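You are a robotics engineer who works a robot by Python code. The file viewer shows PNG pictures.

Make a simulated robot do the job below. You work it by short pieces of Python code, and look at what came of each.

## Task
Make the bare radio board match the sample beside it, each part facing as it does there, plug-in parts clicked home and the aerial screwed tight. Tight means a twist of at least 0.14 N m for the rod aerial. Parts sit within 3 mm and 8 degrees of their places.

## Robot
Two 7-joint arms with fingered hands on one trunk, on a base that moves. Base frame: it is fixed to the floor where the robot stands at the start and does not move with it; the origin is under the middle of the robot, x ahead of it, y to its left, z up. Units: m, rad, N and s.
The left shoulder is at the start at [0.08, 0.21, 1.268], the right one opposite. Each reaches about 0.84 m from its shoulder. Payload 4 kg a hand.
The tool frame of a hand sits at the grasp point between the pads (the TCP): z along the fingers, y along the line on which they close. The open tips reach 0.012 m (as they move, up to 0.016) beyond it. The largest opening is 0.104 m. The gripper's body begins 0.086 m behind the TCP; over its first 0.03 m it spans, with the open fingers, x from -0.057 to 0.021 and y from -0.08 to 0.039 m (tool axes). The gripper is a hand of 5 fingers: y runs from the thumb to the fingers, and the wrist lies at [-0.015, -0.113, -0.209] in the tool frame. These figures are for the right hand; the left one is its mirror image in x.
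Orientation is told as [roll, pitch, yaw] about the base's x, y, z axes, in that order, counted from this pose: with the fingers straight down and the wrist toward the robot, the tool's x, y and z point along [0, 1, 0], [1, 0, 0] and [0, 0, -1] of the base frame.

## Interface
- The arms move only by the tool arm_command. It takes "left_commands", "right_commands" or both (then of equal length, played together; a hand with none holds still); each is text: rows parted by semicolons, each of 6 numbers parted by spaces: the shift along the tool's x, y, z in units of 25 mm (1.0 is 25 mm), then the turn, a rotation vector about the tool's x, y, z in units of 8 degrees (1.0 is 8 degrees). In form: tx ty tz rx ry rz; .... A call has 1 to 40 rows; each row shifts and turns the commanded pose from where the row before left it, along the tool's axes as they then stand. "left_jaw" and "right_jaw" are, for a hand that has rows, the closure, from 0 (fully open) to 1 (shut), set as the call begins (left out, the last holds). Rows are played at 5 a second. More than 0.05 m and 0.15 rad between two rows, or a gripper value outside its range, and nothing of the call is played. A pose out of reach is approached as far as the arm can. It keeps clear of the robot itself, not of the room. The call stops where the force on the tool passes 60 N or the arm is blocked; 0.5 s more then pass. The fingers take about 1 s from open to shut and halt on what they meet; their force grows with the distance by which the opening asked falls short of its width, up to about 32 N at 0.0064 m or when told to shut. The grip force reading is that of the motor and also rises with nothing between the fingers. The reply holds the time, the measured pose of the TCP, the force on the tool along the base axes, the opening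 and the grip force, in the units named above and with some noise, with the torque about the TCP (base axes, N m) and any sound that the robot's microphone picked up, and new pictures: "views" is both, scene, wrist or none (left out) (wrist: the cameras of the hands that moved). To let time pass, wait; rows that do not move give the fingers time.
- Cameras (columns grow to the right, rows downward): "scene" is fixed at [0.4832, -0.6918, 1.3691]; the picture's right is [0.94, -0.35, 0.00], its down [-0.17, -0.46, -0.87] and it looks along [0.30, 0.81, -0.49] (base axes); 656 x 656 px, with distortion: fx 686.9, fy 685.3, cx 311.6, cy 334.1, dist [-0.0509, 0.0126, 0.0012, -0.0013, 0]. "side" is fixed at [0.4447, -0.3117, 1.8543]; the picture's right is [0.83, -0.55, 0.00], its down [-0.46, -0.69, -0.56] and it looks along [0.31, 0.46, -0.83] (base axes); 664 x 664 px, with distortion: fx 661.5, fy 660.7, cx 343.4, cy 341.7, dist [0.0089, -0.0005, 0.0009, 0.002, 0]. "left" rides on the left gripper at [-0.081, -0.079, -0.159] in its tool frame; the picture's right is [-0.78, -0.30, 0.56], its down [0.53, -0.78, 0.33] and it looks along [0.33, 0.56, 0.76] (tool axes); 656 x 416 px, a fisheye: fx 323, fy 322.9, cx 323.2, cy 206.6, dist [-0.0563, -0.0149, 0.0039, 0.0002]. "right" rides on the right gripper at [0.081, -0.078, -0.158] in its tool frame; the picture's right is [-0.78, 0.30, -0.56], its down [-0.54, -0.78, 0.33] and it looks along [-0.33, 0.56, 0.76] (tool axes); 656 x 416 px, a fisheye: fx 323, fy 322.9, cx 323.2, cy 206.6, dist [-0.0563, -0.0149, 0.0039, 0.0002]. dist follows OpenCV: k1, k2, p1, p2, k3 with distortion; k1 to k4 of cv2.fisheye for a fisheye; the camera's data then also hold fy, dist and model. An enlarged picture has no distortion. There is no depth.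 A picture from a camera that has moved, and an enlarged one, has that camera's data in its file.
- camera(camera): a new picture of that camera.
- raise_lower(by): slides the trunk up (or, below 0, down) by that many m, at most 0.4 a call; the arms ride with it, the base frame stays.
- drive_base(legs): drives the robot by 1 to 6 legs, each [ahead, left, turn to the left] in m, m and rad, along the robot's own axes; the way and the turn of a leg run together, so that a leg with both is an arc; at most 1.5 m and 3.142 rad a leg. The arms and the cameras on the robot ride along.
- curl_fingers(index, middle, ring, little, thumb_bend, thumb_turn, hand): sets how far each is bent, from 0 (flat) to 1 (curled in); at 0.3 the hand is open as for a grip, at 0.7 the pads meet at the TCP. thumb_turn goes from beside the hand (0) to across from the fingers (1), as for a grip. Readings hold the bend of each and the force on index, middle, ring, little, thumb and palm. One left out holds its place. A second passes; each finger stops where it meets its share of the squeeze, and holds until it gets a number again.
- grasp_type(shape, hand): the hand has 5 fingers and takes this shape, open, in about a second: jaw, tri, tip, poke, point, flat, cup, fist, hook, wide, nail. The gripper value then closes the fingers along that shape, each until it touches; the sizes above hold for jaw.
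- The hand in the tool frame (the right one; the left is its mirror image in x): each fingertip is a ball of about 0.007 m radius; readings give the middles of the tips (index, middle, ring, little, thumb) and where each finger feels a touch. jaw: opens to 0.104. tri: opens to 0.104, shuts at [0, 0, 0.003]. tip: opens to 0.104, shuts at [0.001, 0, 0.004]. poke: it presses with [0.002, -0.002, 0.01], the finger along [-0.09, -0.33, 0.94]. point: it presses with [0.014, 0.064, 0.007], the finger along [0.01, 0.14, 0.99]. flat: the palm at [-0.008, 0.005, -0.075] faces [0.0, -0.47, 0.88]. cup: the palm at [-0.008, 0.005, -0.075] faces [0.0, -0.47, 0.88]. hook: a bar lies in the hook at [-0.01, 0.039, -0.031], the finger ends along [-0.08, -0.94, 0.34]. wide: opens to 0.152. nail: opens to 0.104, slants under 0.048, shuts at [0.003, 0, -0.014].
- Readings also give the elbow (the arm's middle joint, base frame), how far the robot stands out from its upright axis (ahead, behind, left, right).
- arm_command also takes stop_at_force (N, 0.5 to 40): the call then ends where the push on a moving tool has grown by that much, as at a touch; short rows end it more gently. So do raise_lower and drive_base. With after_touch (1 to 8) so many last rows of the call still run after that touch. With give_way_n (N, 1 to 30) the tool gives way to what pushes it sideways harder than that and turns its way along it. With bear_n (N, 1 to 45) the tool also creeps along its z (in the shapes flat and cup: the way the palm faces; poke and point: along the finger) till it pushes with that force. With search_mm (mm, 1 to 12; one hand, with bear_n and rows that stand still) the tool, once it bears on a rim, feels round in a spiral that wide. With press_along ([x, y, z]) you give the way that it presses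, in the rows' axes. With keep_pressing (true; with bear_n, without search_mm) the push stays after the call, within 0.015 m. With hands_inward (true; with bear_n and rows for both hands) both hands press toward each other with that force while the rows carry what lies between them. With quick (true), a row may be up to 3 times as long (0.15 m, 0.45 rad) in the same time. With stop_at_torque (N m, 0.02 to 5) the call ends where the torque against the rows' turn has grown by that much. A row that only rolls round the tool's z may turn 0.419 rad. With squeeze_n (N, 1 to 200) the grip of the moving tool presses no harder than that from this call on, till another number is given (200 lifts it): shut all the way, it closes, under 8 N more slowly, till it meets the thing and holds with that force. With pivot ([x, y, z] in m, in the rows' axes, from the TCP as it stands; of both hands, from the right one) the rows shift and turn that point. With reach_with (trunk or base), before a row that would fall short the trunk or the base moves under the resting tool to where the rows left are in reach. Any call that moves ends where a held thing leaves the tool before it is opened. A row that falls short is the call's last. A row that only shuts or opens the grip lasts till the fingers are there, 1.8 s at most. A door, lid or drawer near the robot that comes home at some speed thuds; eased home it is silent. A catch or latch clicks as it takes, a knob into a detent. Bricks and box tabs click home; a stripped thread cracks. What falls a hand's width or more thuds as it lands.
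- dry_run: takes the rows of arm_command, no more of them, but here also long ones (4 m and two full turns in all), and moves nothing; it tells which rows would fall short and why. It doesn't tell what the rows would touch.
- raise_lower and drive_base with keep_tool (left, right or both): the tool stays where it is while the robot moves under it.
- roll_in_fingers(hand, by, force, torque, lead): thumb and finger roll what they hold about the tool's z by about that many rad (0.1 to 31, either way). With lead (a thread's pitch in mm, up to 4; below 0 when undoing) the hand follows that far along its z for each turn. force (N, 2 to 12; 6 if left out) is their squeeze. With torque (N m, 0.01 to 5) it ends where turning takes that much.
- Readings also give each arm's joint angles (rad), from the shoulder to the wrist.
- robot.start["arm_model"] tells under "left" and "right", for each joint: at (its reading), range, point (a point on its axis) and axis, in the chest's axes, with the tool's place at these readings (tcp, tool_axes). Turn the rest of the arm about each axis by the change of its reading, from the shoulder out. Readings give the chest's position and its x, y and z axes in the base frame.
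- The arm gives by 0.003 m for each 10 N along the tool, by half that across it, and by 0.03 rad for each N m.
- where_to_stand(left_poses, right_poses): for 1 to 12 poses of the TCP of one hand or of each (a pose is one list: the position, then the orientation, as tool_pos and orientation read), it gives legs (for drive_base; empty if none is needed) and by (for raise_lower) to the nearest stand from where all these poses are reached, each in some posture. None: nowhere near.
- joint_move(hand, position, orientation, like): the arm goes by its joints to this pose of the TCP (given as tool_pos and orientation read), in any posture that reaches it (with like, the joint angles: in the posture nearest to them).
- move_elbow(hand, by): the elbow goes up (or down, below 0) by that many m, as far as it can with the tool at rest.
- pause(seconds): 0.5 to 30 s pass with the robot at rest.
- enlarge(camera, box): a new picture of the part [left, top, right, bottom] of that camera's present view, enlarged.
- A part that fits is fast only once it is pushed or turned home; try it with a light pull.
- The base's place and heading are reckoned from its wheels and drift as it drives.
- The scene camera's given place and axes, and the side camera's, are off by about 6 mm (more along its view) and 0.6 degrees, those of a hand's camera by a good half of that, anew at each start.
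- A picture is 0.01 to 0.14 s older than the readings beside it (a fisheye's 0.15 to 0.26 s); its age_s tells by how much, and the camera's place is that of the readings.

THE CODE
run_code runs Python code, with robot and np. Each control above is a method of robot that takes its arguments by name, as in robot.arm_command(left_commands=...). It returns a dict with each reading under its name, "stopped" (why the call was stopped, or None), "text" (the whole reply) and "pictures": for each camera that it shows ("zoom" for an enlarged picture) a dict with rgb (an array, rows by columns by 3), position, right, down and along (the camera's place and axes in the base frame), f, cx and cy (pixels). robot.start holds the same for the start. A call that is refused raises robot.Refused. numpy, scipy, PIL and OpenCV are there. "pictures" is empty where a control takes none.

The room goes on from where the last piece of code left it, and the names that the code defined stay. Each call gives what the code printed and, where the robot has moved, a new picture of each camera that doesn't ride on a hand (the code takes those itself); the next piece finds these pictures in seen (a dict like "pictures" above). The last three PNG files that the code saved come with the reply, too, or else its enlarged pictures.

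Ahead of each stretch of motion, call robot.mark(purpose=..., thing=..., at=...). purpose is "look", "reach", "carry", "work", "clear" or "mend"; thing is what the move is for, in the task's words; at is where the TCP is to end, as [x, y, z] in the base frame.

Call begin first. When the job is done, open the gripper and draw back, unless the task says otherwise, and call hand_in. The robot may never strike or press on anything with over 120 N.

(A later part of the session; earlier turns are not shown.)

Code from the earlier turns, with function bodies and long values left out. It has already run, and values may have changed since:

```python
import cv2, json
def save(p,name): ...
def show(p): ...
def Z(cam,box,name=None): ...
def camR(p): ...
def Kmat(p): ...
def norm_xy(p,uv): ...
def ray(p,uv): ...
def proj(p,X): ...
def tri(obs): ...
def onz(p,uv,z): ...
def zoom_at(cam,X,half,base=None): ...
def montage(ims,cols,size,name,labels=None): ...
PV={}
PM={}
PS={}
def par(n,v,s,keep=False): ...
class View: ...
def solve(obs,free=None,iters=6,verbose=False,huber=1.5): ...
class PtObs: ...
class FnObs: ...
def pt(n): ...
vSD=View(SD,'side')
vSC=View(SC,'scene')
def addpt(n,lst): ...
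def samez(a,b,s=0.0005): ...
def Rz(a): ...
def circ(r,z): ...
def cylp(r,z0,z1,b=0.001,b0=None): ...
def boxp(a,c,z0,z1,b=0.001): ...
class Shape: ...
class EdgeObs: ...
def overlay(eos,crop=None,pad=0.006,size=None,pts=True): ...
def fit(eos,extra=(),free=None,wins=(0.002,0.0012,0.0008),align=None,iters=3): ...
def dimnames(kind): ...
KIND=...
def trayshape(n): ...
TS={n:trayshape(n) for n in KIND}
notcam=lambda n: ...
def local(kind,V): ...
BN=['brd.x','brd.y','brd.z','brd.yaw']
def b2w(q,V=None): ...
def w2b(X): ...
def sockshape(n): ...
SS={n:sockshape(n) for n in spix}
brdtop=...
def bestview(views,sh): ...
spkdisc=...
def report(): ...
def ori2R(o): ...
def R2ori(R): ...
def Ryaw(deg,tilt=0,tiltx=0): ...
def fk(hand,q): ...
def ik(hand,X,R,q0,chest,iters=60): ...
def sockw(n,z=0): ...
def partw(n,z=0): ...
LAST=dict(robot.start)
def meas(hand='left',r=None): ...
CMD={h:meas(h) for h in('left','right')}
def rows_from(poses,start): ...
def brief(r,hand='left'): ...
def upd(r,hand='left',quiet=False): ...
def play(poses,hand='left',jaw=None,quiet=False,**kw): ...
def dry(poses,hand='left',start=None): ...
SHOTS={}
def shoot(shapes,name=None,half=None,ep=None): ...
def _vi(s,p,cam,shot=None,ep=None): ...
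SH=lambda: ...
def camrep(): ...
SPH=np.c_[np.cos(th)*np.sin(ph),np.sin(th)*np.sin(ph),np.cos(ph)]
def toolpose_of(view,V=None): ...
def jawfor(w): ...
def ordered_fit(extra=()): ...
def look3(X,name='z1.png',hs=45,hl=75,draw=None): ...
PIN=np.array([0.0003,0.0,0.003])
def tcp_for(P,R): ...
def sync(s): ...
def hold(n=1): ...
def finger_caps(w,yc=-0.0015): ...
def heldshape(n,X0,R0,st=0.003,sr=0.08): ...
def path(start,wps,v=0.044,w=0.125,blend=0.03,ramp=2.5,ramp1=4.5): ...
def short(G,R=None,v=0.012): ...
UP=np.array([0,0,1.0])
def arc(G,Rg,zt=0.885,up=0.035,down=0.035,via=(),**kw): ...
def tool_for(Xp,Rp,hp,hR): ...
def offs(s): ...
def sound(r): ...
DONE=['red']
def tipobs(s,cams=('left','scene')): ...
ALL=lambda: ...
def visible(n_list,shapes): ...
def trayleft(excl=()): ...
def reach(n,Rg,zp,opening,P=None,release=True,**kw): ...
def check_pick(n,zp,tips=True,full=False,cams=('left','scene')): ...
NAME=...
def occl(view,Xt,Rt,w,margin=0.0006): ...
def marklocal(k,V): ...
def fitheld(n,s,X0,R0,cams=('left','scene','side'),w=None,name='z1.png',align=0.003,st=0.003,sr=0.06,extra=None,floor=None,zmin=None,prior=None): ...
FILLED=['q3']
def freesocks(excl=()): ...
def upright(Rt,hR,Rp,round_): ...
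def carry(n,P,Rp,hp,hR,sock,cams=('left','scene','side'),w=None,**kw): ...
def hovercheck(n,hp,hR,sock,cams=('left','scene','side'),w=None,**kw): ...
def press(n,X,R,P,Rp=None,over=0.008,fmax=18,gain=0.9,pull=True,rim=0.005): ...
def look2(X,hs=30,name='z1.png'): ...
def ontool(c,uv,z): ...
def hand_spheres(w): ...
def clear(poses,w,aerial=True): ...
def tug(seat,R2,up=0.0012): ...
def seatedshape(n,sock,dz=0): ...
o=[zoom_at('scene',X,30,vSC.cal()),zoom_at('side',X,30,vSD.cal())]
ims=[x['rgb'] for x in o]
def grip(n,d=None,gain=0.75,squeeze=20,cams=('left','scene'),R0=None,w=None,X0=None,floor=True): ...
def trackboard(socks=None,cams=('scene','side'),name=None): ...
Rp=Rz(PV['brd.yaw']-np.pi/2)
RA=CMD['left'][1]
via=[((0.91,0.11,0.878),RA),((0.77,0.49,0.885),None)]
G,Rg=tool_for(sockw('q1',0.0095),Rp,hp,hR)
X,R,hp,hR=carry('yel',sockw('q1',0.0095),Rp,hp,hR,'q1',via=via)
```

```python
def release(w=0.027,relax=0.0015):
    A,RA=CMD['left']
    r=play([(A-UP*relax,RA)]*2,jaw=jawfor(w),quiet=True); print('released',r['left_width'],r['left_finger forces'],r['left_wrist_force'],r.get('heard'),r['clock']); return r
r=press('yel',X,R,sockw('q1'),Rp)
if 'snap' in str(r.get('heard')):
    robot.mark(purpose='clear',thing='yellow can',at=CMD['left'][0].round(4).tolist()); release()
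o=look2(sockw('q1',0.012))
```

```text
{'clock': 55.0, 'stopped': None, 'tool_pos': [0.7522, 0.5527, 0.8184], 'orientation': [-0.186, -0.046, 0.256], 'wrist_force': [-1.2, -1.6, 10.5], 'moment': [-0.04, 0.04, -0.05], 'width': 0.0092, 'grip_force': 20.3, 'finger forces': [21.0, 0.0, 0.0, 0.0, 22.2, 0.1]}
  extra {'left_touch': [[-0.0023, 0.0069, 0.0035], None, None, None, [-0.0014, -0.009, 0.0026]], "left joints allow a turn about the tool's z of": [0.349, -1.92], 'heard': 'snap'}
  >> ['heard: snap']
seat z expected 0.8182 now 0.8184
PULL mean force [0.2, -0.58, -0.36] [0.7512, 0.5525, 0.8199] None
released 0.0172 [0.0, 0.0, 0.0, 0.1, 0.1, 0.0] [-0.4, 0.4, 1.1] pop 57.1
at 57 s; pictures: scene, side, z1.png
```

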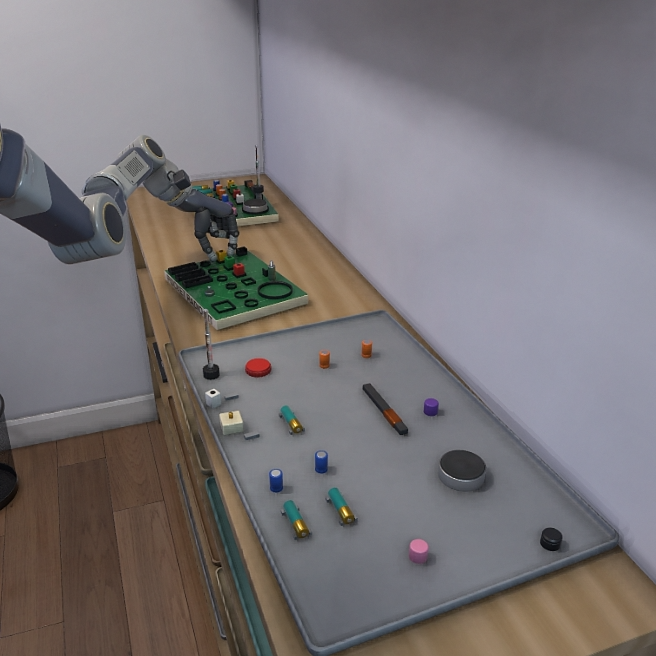

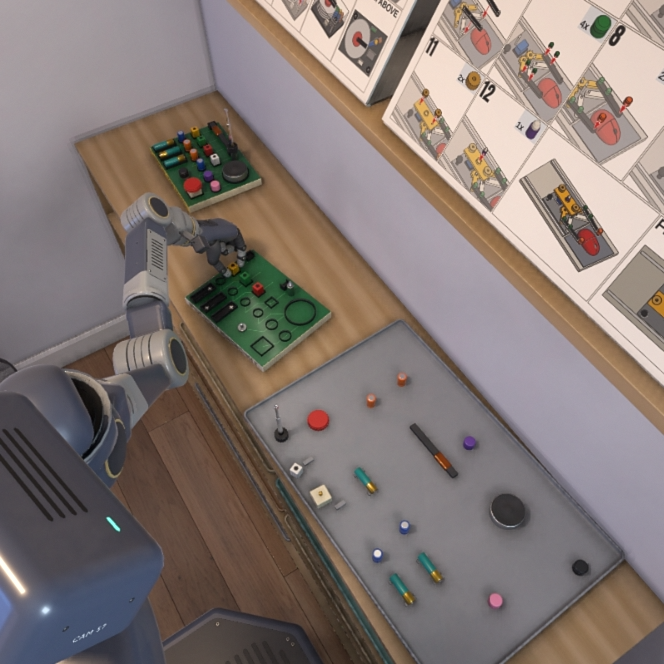

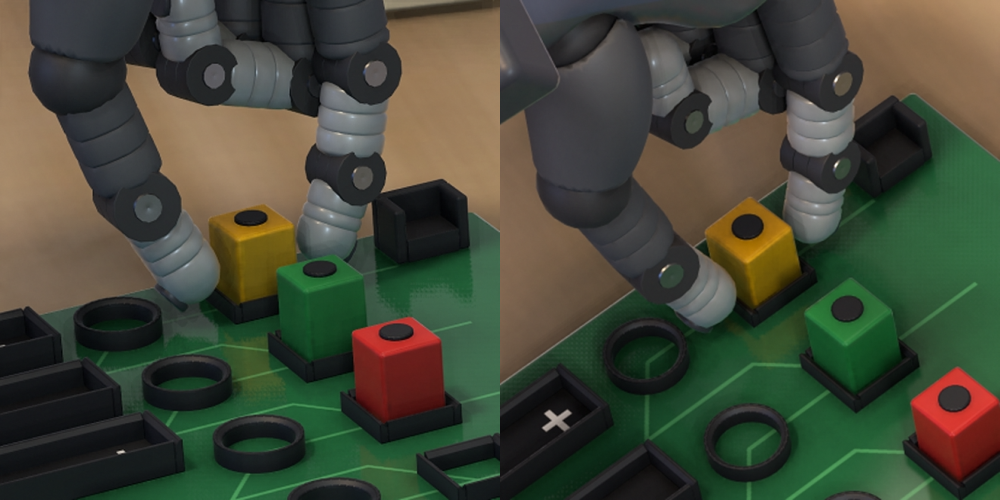

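```python
robot.mark(purpose='mend',thing='yellow can',at=CMD['left'][0].round(4).tolist())
r=play(hold(),jaw=1.0,squeeze_n=10); sound(r)
A,RA=CMD['left']
r=play([(A-UP*x,RA) for x in(0.002,0.004,0.006,0.0075)],stop_at_force=18); sound(r)
```

```text
{'clock': 58.7, 'stopped': None, 'tool_pos': [0.7514, 0.5526, 0.819], 'orientation': [-0.19, -0.039, 0.256], 'wrist_force': [-1.5, -0.6, 1.1], 'moment': [0.02, 0.01, 0.0], 'width': 0.0138, 'grip_force': 10.4, 'finger forces': [8.2, 0.0, 0.0, 0.1, 9.2, 0.0]}
  extra {'left_mean force': [-0.26, -0.02, 0.52], 'left_touch': [[-0.0008, 0.0064, 0.0035], None, None, None, [0.0001, -0.0091, 0.0031]], 'right_mean force': [-0.1, -0.09, 0.07], "left joints allow a turn about the tool's z of": [0.349, -2.094]}
  >> []
{'clock': 59.8, 'stopped': None, 'tool_pos': [0.7514, 0.552, 0.8167], 'orientation': [-0.187, -0.046, 0.256], 'wrist_force': [0.0, -1.3, 9.6], 'moment': [0.04, -0.02, -0.01], 'width': 0.0135, 'grip_force': 9.7, 'finger forces': [10.0, 0.0, 0.0, 0.1, 10.1, 0.1]}
  extra {'left_touch': [[-0.0008, 0.0072, 0.003], None, None, None, [-0.0002, -0.0092, 0.0033]], "left joints allow a turn about the tool's z of": [0.349, -1.92], 'heard': 'snap'}
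  >> ['heard: snap']
at 60 s; pictures: scene, side
```

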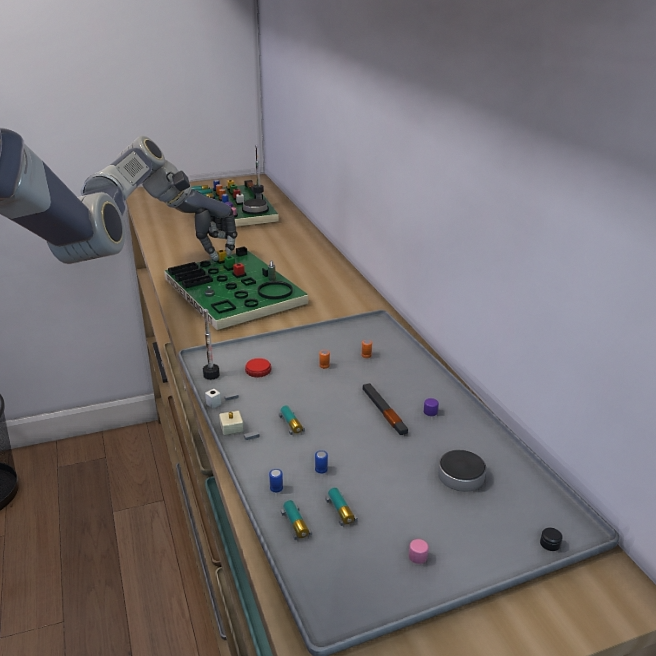

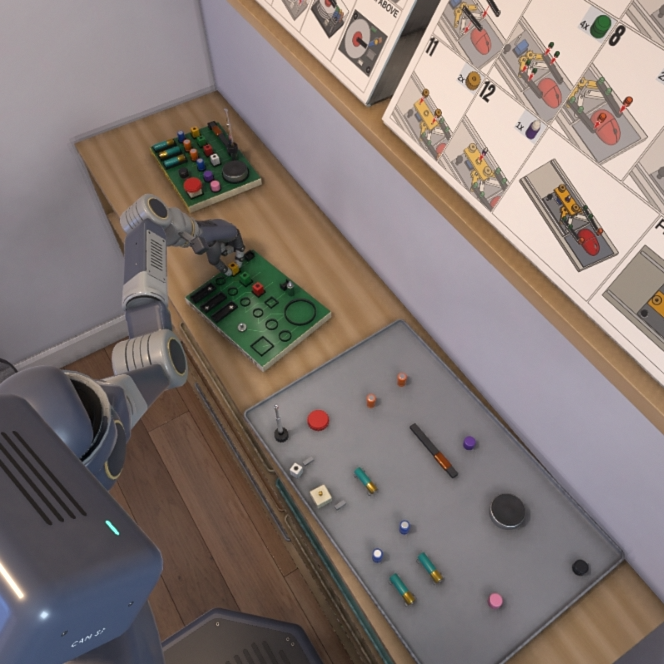

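```python
def release(w=0.027,ups=(0.002,0.004,0.004,0.004)):
    A,RA=CMD['left']
    r=play([(A+UP*u,RA) for u in ups],jaw=jawfor(w),quiet=True); print('released',r['left_width'],r['left_finger forces'],r['left_wrist_force'],r['left_tool_pos'],'HEARD',r.get('heard'),r['clock']); return r
robot.mark(purpose='clear',thing='yellow can',at=CMD['left'][0].round(4).tolist()); release()
def seatlook(pairs,X,hs=30,name='z1.png'):
    o=[zoom_at('scene',X,hs,vSC.cal()),zoom_at('side',X,hs,vSD.cal())]; ims=[]
    for x,cam in zip(o,['scene','side']):
        v=View(x,cam); ims.append(overlay([EdgeObs(v,p) for p in pairs]))
    montage(ims,2,656,name)
seatlook([seatedshape('yel','q1'),seatedshape('grn','q2'),seatedshape('red','q3'),SS['c2']],sockw('q2',0.012))
```

```text
released 0.0297 [0.0, 0.0, 0.1, 0.0, 1.3, 0.1] [2.0, 0.1, 0.5] [0.7515, 0.5518, 0.8146] HEARD None 61.1
at 61 s; pictures: scene, side, z1.png
```

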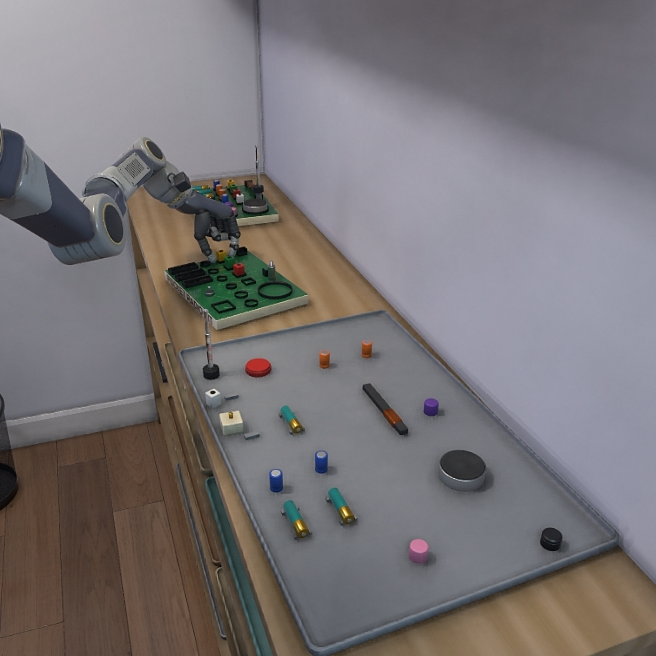

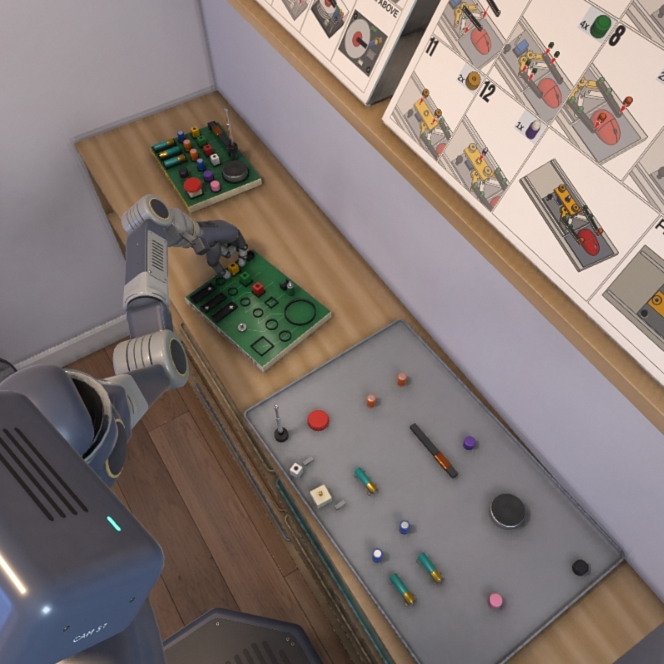

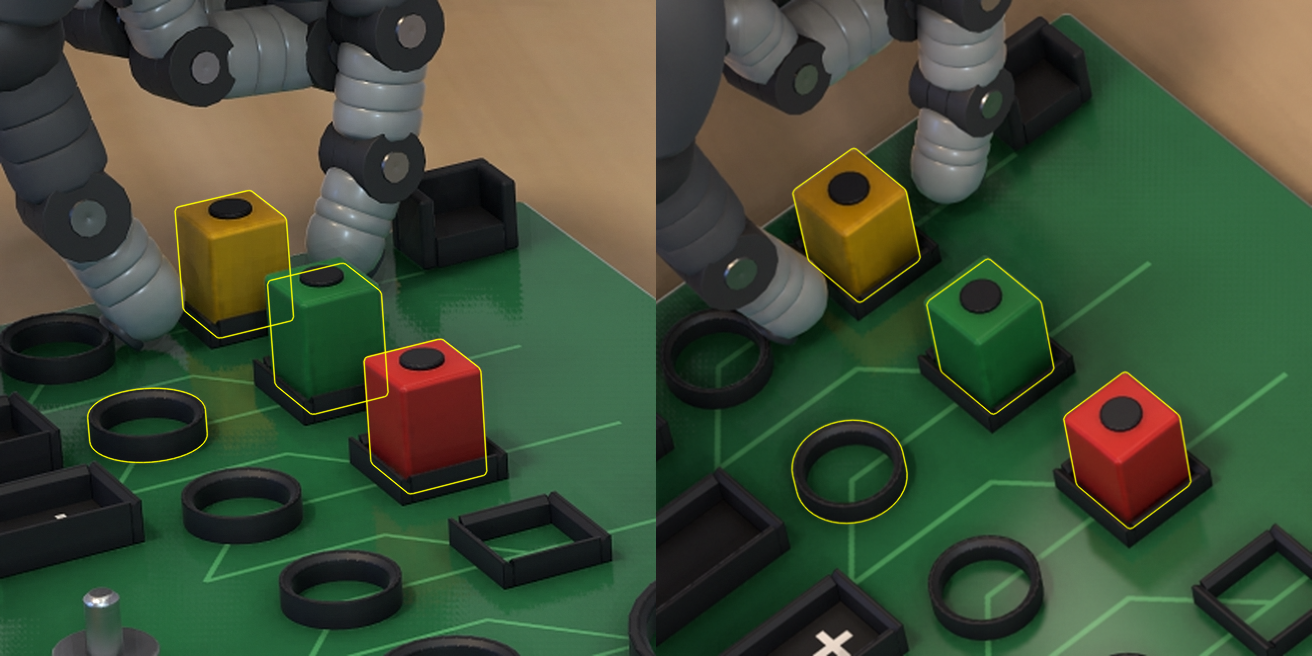

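```python
DONE.append('yel'); FILLED.append('q1')
BY=np.degrees(PV['brd.yaw']); Rg=Ryaw(BY,0,-3); BIAS=np.array([0.001,0.001,0.0])
G=tcp_for(sockw('q2',0.0165),Rg)+BIAS; A,RA=CMD['left']
pp=path(CMD['left'],[(A+UP*0.016,RA),(G+UP*0.010,Rg),(G,Rg)],v=0.02,ramp=1.5,ramp1=2.5); print(len(pp))
robot.mark(purpose='mend',thing='green can',at=G.round(4).tolist())
r=play(pp); sound(r)
s=shoot(visible(freesocks(),SS)[:3]); fit(list(SHOTS[s]['eo'].values()),free=lambda a:a.startswith(s+'.'),align=0.003); Xt,Rt=offs(s)
d=Rt.T@(sockw('q2',0.0165)-Xt)-PIN; print(d*1e3)
```

```text
6
{'clock': 62.7, 'stopped': None, 'tool_pos': [0.7576, 0.5137, 0.8222], 'orientation': [0.001, -0.051, 0.201], 'wrist_force': [-0.2, -0.4, -0.8], 'moment': [-0.01, 0.02, -0.01], 'width': 0.0283, 'grip_force': 0.1, 'finger forces': [0.1, 0.0, 0.0, 0.0, 0.1, 0.0]}
  extra {"left joints allow a turn about the tool's z of": [0.873, -2.443]}
  >> []
shot [0.7563 0.5138 0.8221] actual-cmd mm [-2.6 -0.9  0.4] rot [ 0.13  0.05 -0.1 ]
[-0.4597  1.4694  0.524 ]
at 63 s; pictures: scene, side, 283_zoom.png, 284_zoom.png, 285_zoom.png
```

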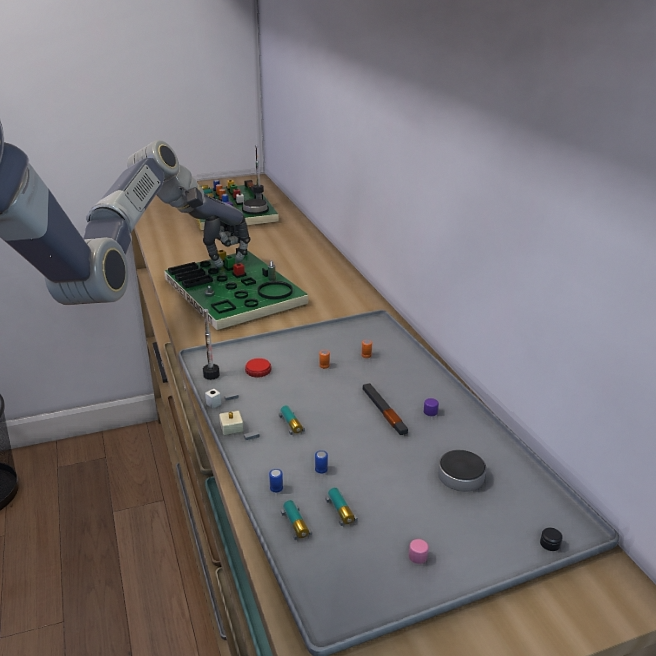

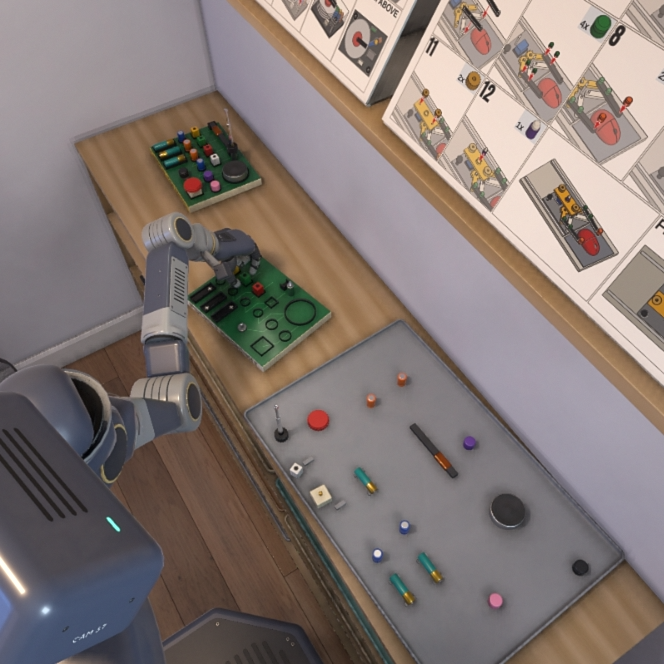

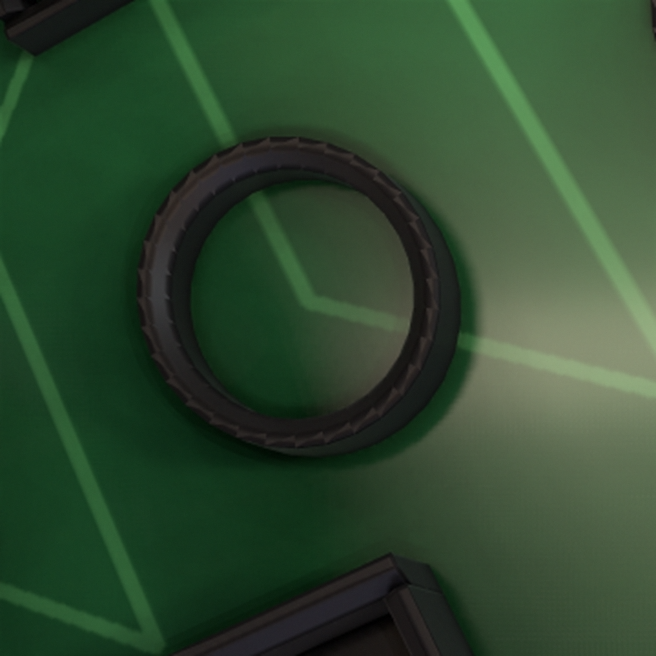

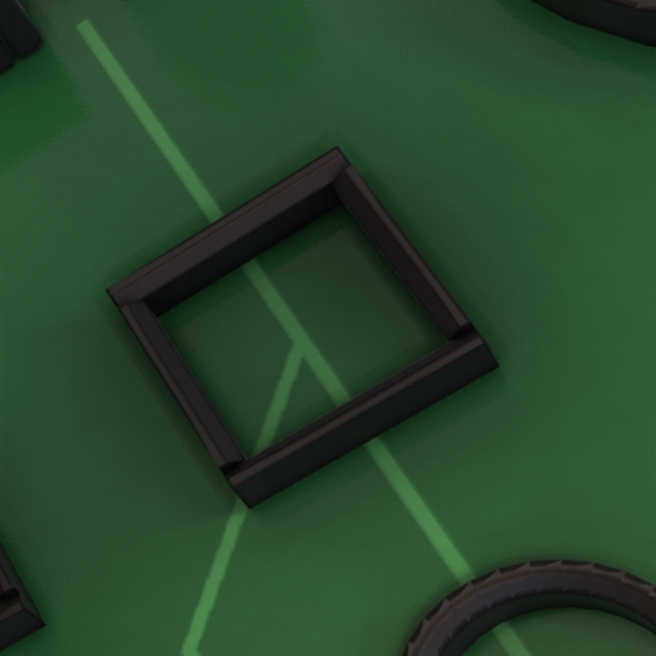

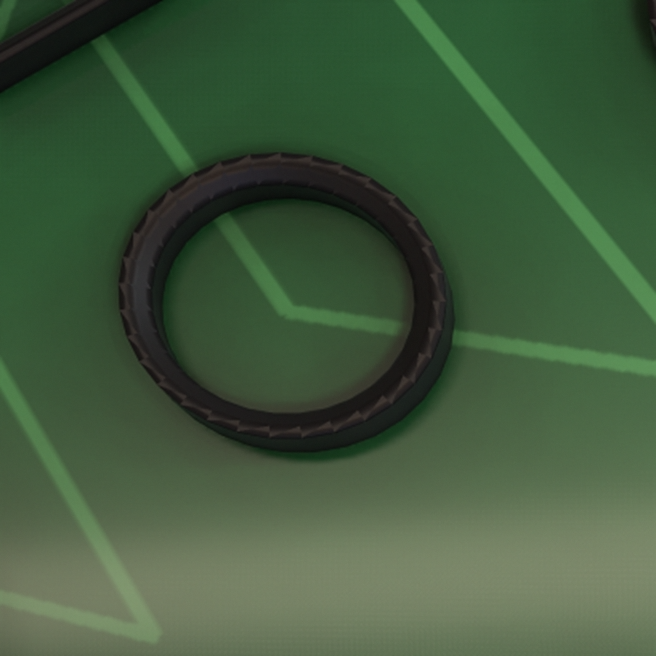

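```python
def release(w=0.027,ups=(0.002,0.004,0.0055,0.007)):
    A,RA=CMD['left']
    r=play([(A+UP*u,RA) for u in ups],jaw=jawfor(w),quiet=True); print('released',r['left_width'],r['left_finger forces'],r['left_wrist_force'],r['left_tool_pos'],'HEARD',r.get('heard'),r['clock']); return r
A,RA=CMD['left']; A=A+RA@np.array([0,0.0012,0])
r=play([(A,RA)]*5,jaw=1.0,squeeze_n=10); sound(r)
r=play([(A-UP*x,RA) for x in(0.002,0.004,0.006,0.0075)],stop_at_force=18); sound(r)
if 'snap' in str(r.get('heard')):
    robot.mark(purpose='clear',thing='green can',at=CMD['left'][0].round(4).tolist()); release()
seatlook([seatedshape('yel','q1'),seatedshape('grn','q2'),seatedshape('red','q3'),SS['c3']],sockw('q2',0.012))
```

```text
{'clock': 64.2, 'stopped': None, 'tool_pos': [0.7575, 0.5131, 0.8218], 'orientation': [0.0, -0.051, 0.201], 'wrist_force': [0.5, -0.2, 0.7], 'moment': [0.0, -0.03, 0.01], 'width': 0.0136, 'grip_force': 10.0, 'finger forces': [9.2, 0.1, 0.0, 0.0, 9.2, 0.0]}
  extra {'left_mean force': [0.03, -0.29, 0.12], 'left_touch': [[-0.001, 0.0076, 0.0025], None, None, None, [0.0003, -0.0077, 0.0039]], 'right_mean force': [0.27, -0.12, 0.15], "left joints allow a turn about the tool's z of": [0.873, -2.443]}
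  >> []
{'clock': 65.3, 'stopped': None, 'tool_pos': [0.7576, 0.5125, 0.8194], 'orientation': [0.004, -0.058, 0.202], 'wrist_force': [-1.3, 0.2, 8.0], 'moment': [0.0, -0.02, -0.02], 'width': 0.0118, 'grip_force': 10.1, 'finger forces': [9.3, 0.1, 0.0, 0.0, 10.8, 0.1]}
  extra {'left_touch': [[-0.0013, 0.0085, 0.004], None, None, None, [-0.0005, -0.0085, 0.0032]], "left joints allow a turn about the tool's z of": [0.873, -2.269], 'heard': 'snap'}
  >> ['heard: snap']
released 0.0266 [0.0, 0.0, 0.0, 0.1, 0.0, 0.1] [0.0, 1.1, -0.1] [0.7584, 0.5124, 0.8194] HEARD None 66.6
at 67 s; pictures: scene, side, z1.png
```

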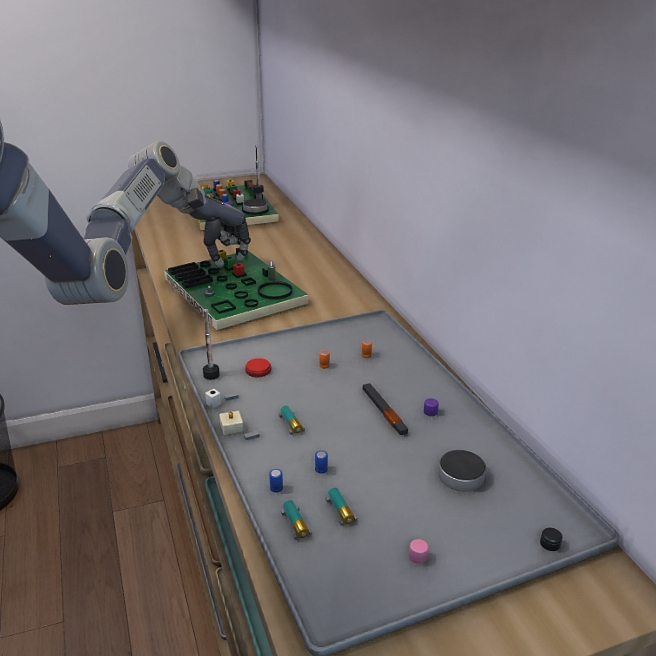

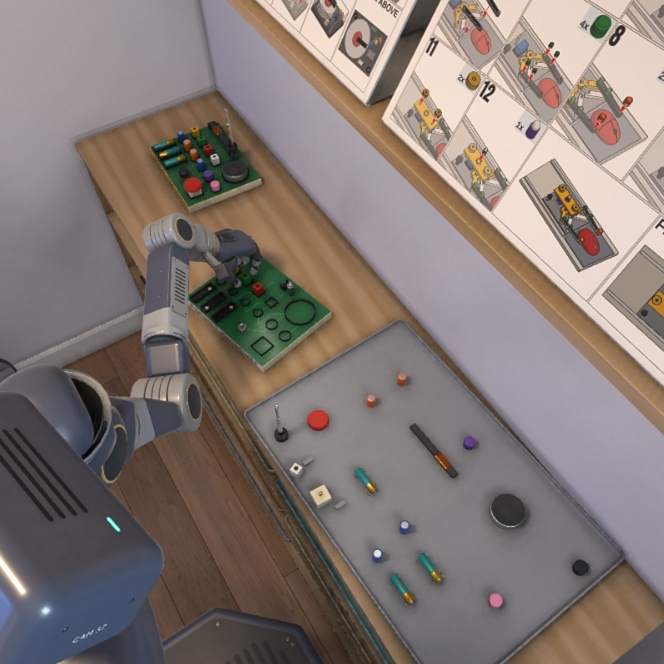

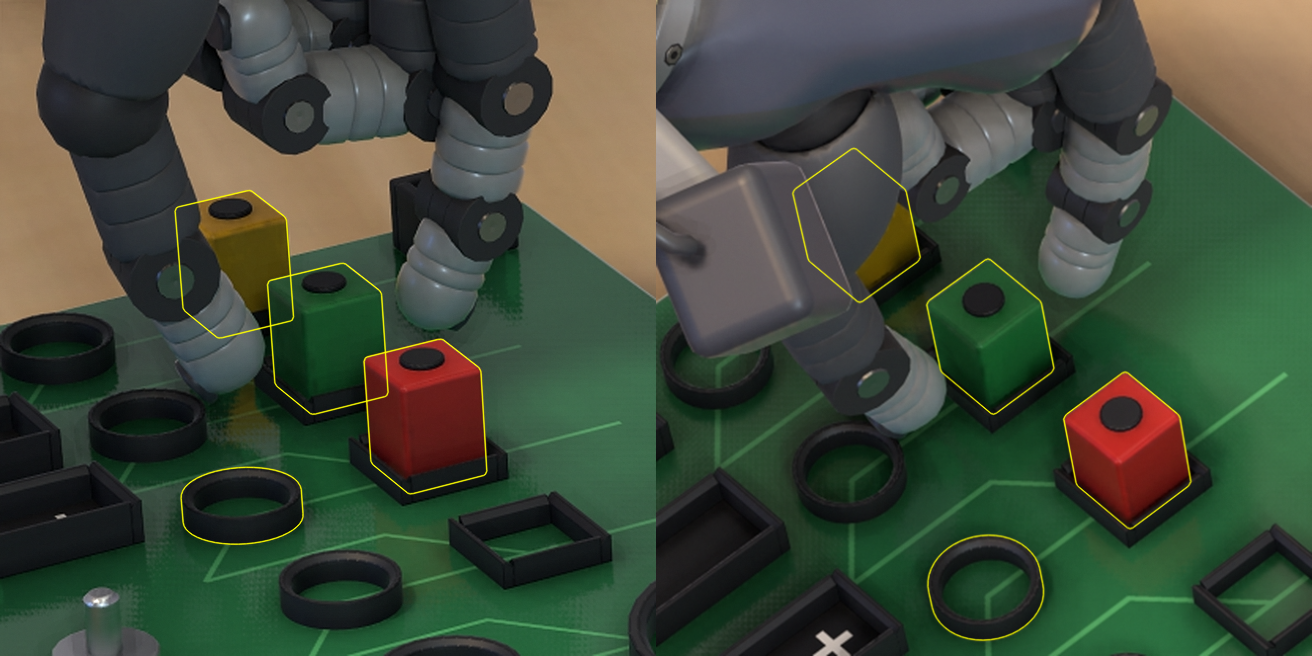

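```python
s=shoot(visible(freesocks(),SS)[:3]); fit(list(SHOTS[s]['eo'].values()),free=lambda a:a.startswith(s+'.'),align=0.003); Xt,Rt=offs(s)
def drawspheres(v,S,Xt,Rt):
    im=v.p['rgb'].copy(); m=np.zeros(im.shape[:2],np.uint8)
    for q in S:
        uv=v.proj(Xt+Rt@q[:3]+q[3]*SPH[::3]); cv2.fillConvexPoly(m,cv2.convexHull(np.round(uv).astype(np.int32)),1)
    cs,_=cv2.findContours(m,cv2.RETR_LIST,cv2.CHAIN_APPROX_NONE); cv2.drawContours(im,cs,-1,(255,255,0),1); return im
ims=[drawspheres(View(zoom_at(c,Xt+[-0.01,0,0.04],50,b.cal()),c),hand_spheres(LAST['left_width']),Xt,Rt) for c,b in[('scene',vSC),('side',vSD)]]
montage(ims,2,656,'z1.png')
X=np.array([0.64,0.10,0.79]); zb=[View(zoom_at(c,X,35,b.cal()),c) for c,b in[('scene',vSC),('side',vSD)]]
par('blk.x',0.656,0.01);par('blk.y',0.113,0.01);par('blk.h',0.005,0.003);par('blk.a',0.018,0.005);par('blk.b',0.007,0.003)
blk=Shape('blk',lambda V:boxp(V['blk.a'],V['blk.b'],0,V['blk.h'],0.0005)+[V['blk.x'],V['blk.y'],V['tray.z']],['blk.x','blk.y','blk.h','blk.a','blk.b'])
es=[EdgeObs(v,blk) for v in zb]; fit(es,free=blk.names,align=0.003); print([round(PV[a],4) for a in blk.names])
montage([overlay([e]) for e in es],2,656,'z2.png')
```

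```text
shot [0.7576 0.5132 0.82  ] actual-cmd mm [-2.4 -1.7 -1.2] rot [ 0.09 -0.02 -0.09]
[np.float64(0.6561), np.float64(0.1123), np.float64(0.0057), np.float64(0.0187), np.float64(0.006)]
at 67 s; pictures: z1.png, z2.png
```

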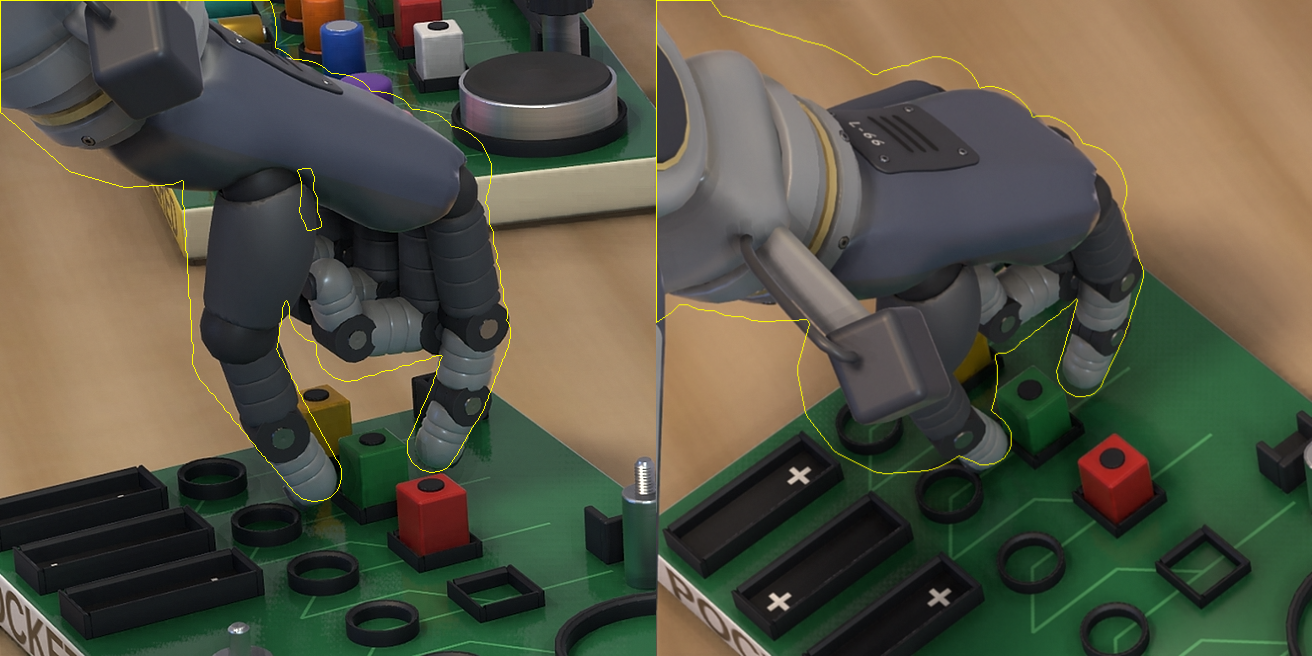

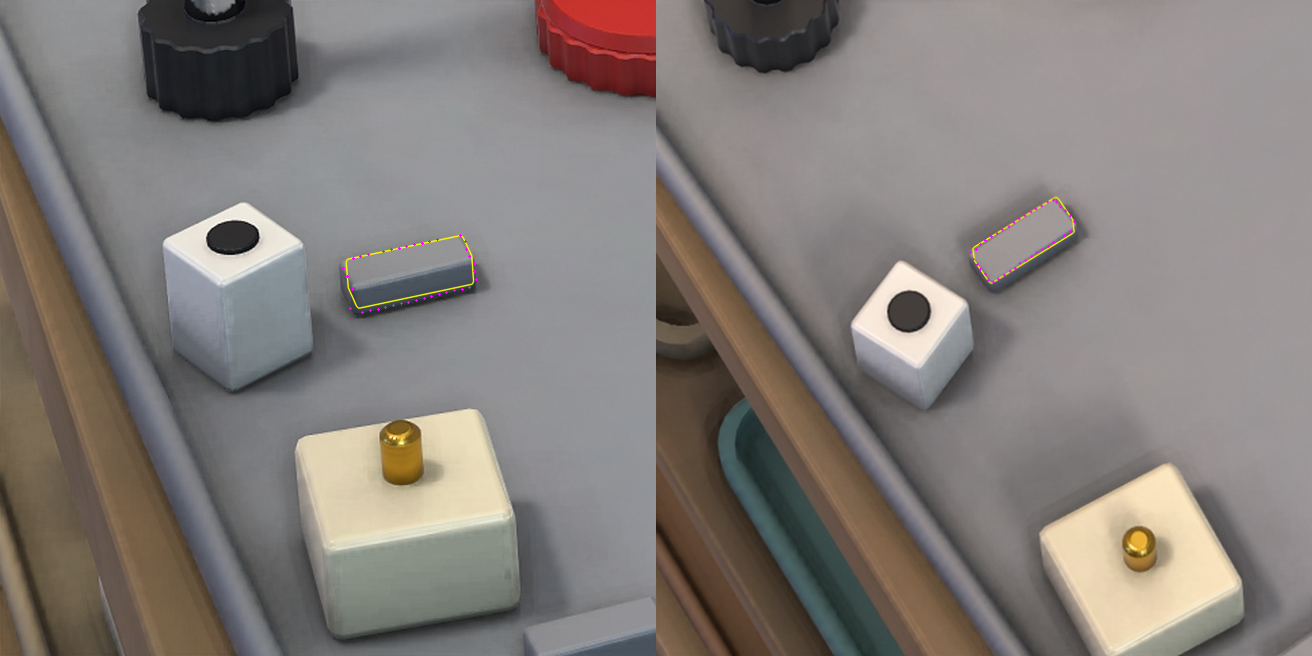

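```python
def bias(X): return np.array([-0.004*(X[1]-0.12),-0.0014,-0.0003])
PLACE={'yel':'q1','grn':'q2','red':'q3','wht':'q4','pur':'t1','pink':'t2','spk':'sp','tun':'tu'}
def obstacles(skip=()):
    ob={}
    ob['post']=('c',sockw('post'),0.007,0.028); ob['pin']=('c',sockw('post'),0.0026,0.039)
    if 'knob' not in DONE: ob['potshaft']=('c',sockw('pot'),0.003,0.016)
    for k in('f1','f2'): ob[k]=('b',sockw(k),(0.0192,0.0127),0.014,PV['brd.yaw'])
    for k in('h1','h2','h3'): ob[k]=('b',sockw(k),(0.055,0.0185),0.0081,PV['brd.yaw'])
    for n in KIND:
        if n in skip: continue
        k=KIND[n]; a,h=PV[k+'.a'],PV[k+'.h']
        if n in DONE:
            if n=='fer': ob[n]=('b',b2w([0.0705,0.0487,0]),(0.013,0.118),0.015,PV['brd.yaw']); continue
            P=sockw(PLACE[n]); yaw=PV['brd.yaw']; h0={'knob':0.007,'dial':0.019,'nut':0.028}.get(n,0)
        else: P=partw(n); yaw=PV[n+'.yaw']; h0=0
        if k in('can','tun'): ob[n]=('b',P,(a,a),h+0.001,yaw)
        elif k=='bat': ob[n]=('h',P+[0,0,0.007+(0.001 if n in DONE else 0)],0.007,0.025,yaw)
        elif k=='fer': ob[n]=('b',P,(h,a),0.009,yaw)
        else: ob[n]=('c',P,a,h+h0)
        if k=='tun' and 'dial' not in DONE: ob['tshaft']=('c',P,0.0026,0.025)
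        if k=='nut': ob['rod']=('c',P,0.004,0.113+h0)
    ob['blk1']=('b',np.array([0.6561,0.1123,PV['tray.z']]),(0.02,0.008),0.0065,0); ob['blk2']=('b',np.array([0.659,0.0155,PV['tray.z']]),(0.02,0.008),0.0065,0)
    return ob
def odist(o,C):
    d=C-o[1]
    if o[0]=='c': return np.hypot(np.maximum(np.hypot(d[:,0],d[:,1])-o[2],0),np.maximum(d[:,2]-o[3],0))
    q=np.abs(d@Rz(o[4]))
    if o[0]=='h': return np.hypot(np.maximum(q[:,0]-o[3],0),np.maximum(np.hypot(q[:,1],q[:,2])-o[2],0))
    return np.sqrt(np.maximum(q[:,0]-o[2][0]/2,0)**2+np.maximum(q[:,1]-o[2][1]/2,0)**2+np.maximum(d[:,2]-o[3],0)**2)
def clear(poses,w,skip=(),held=None,top=4,dense=True):
    S=hand_spheres(w)
    if held is not None: S=np.vstack([S,held])
    if dense and len(poses)>1:
        pq=[]
        for (a,Ra),(b,Rb) in zip(poses,poses[1:]): pq+=[(a+(b-a)*t,Ra if t<.5 else Rb) for t in(0,.25,.5,.75)]
        poses=pq+[poses[-1]]
    C=np.vstack([S[:,:3]@R.T+X for X,R in poses]); r=np.tile(S[:,3],len(poses))
    out={'wall':np.min(0.9955+0.021*C[:,1]-C[:,0]-r)}
    for k,o in obstacles(skip).items(): out[k]=np.min(odist(o,C)-r)
    return ', '.join('%s %.1f'%(k,v*1e3) for k,v in sorted(out.items(),key=lambda a:a[1])[:top])
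for yaw,t in[(BY,0),(BY,10),(BY,-10),(BY+90,0)]:
    R=Ryaw(yaw,t,-3)
    for w in(0.015,0.022,0.027): print(round(yaw),t,w,clear([(tcp_for(sockw('q4',z),R),R) for z in(0.014,0.02,0.03,0.045)],w,skip=['wht']))
Rg=Ryaw(np.degrees(PV['wht.yaw']),8,-3); G=tcp_for(partw('wht',0.017),Rg)
via=[((0.77,0.44,0.885),None),((0.75,0.14,0.89),Rg),((0.66,0.10,0.885),Rg)]
pp=arc(G,Rg,via=via,down=0.045); print(len(pp),clear(pp[3:],0.027,skip=['wht'])); r=dry(pp)
```

```text
12 0 0.015 pin 6.1, post 6.4, f2 13.2, red 22.1
12 0 0.022 pin 3.6, post 3.7, f2 10.6, red 22.1
12 0 0.027 post 1.9, pin 1.9, f2 8.8, red 22.1
12 10 0.015 pin 3.8, post 5.0, f2 13.5, red 24.2
12 10 0.022 pin 0.9, post 2.2, f2 10.9, red 25.0
12 10 0.027 pin -1.0, post 0.3, f2 9.1, red 25.7
12 -10 0.015 post 8.0, pin 9.1, f2 12.8, red 16.5
12 -10 0.022 post 5.4, pin 6.8, f2 10.3, red 16.5
12 -10 0.027 post 3.5, pin 5.3, f2 8.4, red 16.5
102 0 0.015 red 2.0, post 28.3, f2 29.6, pin 32.7
102 0 0.022 red -0.6, post 28.9, f2 29.6, pin 33.3
102 0 0.027 red -2.4, post 29.3, f2 29.8, grn 31.8
18 blk1 2.9, rod 22.1, tun 32.6, pin 41.2
every row is in reach
left fingertips at the last pose, as now bent (base frame): [[0.646, 0.111, 0.801], [0.62, 0.102, 0.857], [0.611, 0.114, 0.866], [0.605, 0.122, 0.873], [0.607, 0.095, 0.8]]
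at 67 s; pictures: scene, side
```

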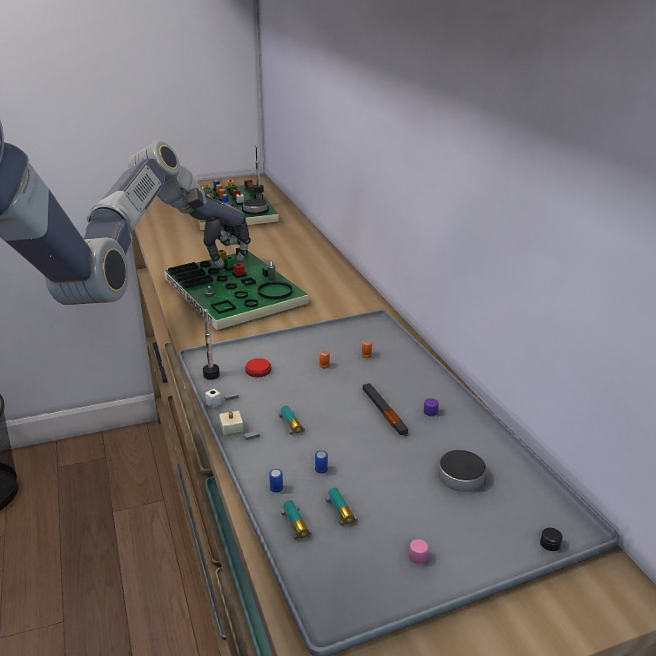

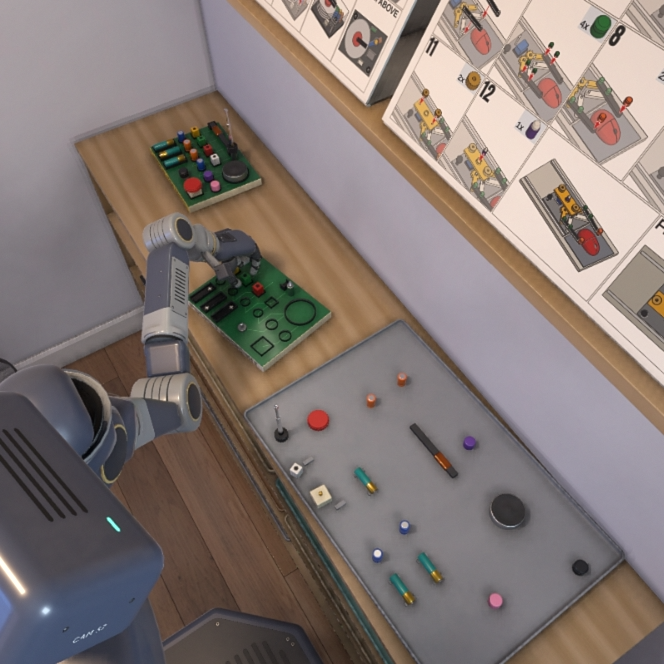

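```python
k=664/656
for z in(0.004,0.006,0.008,0.010,0.012):
    print(z,[onz(zb[1].cal(),((u-656)*k,v*k),PV['tray.z']+z).round(4)[:2] for u,v in[(740,252),(848,385),(960,520)]],[onz(zb[0].cal(),uv,PV['tray.z']+z).round(4)[:2] for uv in[(60,215),(150,420),(230,600)]])
save(Z('scene',[170,335,230,395]),'z1.png')
```

```text
0.004 [array([0.6109, 0.1392]), array([0.614 , 0.1055]), array([0.6174, 0.0719])] [array([0.6083, 0.1447]), array([0.6099, 0.0872]), array([0.6113, 0.0408])]
0.006 [array([0.6106, 0.1383]), array([0.6137, 0.1047]), array([0.6171, 0.0712])] [array([0.6079, 0.1418]), array([0.6095, 0.0845]), array([0.6108, 0.0383])]
0.008 [array([0.6103, 0.1375]), array([0.6134, 0.1039]), array([0.6168, 0.0704])] [array([0.6075, 0.1389]), array([0.609 , 0.0818]), array([0.6104, 0.0357])]
0.01 [array([0.61  , 0.1366]), array([0.6131, 0.1031]), array([0.6165, 0.0697])] [array([0.6071, 0.136 ]), array([0.6086, 0.0791]), array([0.61  , 0.0332])]
0.012 [array([0.6097, 0.1357]), array([0.6128, 0.1023]), array([0.6161, 0.069 ])] [array([0.6066, 0.1331]), array([0.6082, 0.0764]), array([0.6095, 0.0307])]
at 67 s; pictures: z1.png
```

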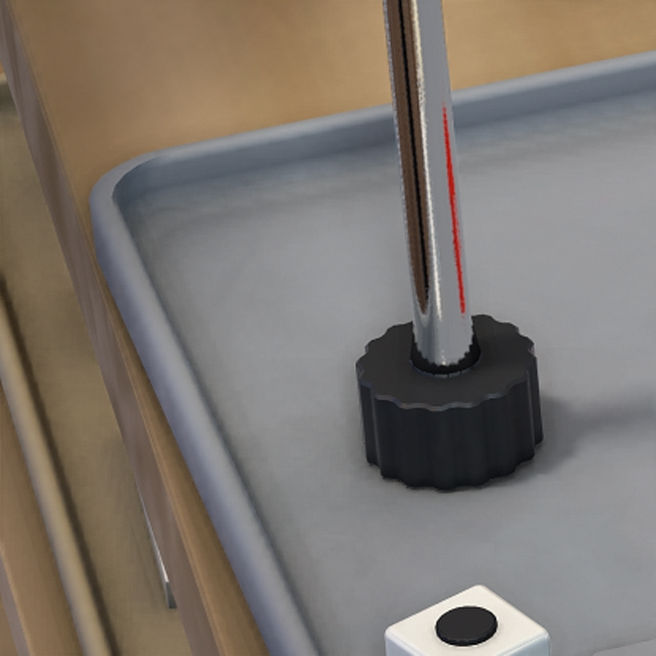

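```python
def reach(n,Rg,zp,opening,P=None,minclear=0.002,**kw):
    P=partw(n,zp) if P is None else P; G=tcp_for(P,Rg); G=G-bias(G)
    pp=arc(G,Rg,**kw); print('rows',len(pp),'| clear:',clear(pp[1:],opening,skip=[n]+(['nut'] if n=='nut' else [])))
    r=robot.dry_run(left_commands=rows_from(pp,CMD['left'])); assert r['text'].startswith('every row'),r['text']
    robot.mark(purpose='reach',thing=NAME[n],at=G.round(4).tolist())
    r=play(pp+pp[-1:],jaw=jawfor(opening)); sound(r); print('elbow',r['left_elbow'],r['left_joint angles'],'tips',r['left_fingertips'][0],r['left_fingertips'][4]); return r
def check_pick(n,zp):
    s=shoot(visible(trayleft([n]),TS)[:3]); es=list(SHOTS[s]['eo'].values()); v=SHOTS[s]['view']
    Xt,Rt=toolpose_of(v); e=EdgeObs(View(zoom_at('left',TS[n].fn(PV).mean(0),55 if KIND[n] not in('spk','fer','bat','dial','tun') else 90,v.cal()),'left',s),spkdisc if n=='spk' else TS[n],minG=0.6); e.keep=occl(e.v,Xt,Rt,LAST['left_width']+0.001,0.002)
    SHOTS[s]['eo']['own']=e; es.append(e); fr=lambda a:a.startswith(s+'.')
    for e in es: e.align(0.003); e.find(0.0015); e.robust0=False
    solve(es,fr,3)
    for e in es: e.robust0=True
    fit(es,free=fr,wins=(0.001,0.0007))
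    Xt,Rt=offs(s); d=Rt.T@(partw(n,zp)-Xt)-PIN; print('part minus pinch, tool mm',(d*1e3).round(1))
    montage([overlay([e],True,size=300,pad=0.008) for e in es],4,300,'z2.png',[e.sh.name for e in es])
    return s,d
Rg=Ryaw(np.degrees(PV['wht.yaw']),0,-3)
via=[((0.77,0.44,0.885),None),((0.76,0.14,0.89),Rg),((0.67,0.09,0.885),Rg)]
r=reach('wht',Rg,0.0172,0.027,via=via,down=0.04)
s,d=check_pick('wht',0.0172)
```

```text
rows 18 | clear: blk1 3.6, rod 12.0, grn 20.0, red 28.4
{'clock': 71.5, 'stopped': None, 'tool_pos': [0.6274, 0.1043, 0.8054], 'orientation': [0.002, -0.052, 0.394], 'wrist_force': [-1.2, -0.4, 2.0], 'moment': [-0.01, 0.05, -0.02], 'width': 0.0274, 'grip_force': 0.1, 'finger forces': [0.0, 0.0, 0.0, 0.0, 2.1, 0.0]}
  extra {'left_touch': [None, None, None, None, [-0.0018, -0.0208, 0.0106]], "left joints allow a turn about the tool's z of": [1.745, -1.047]}
  >> []
elbow [0.2163, 0.1103, 0.9277] [0.017, -0.436, -0.202, 2.204, -0.456, -1.176, 0.579] tips [0.0008, 0.0205, 0.0047] [-0.0002, -0.0225, 0.0034]
shot [0.6266 0.1025 0.8061] actual-cmd mm [-1.1 -3.4  0.2] rot [0.16 0.03 0.04]
part minus pinch, tool mm [1.4 1.8 0.6]
at 72 s; pictures: scene, side, z2.png
```

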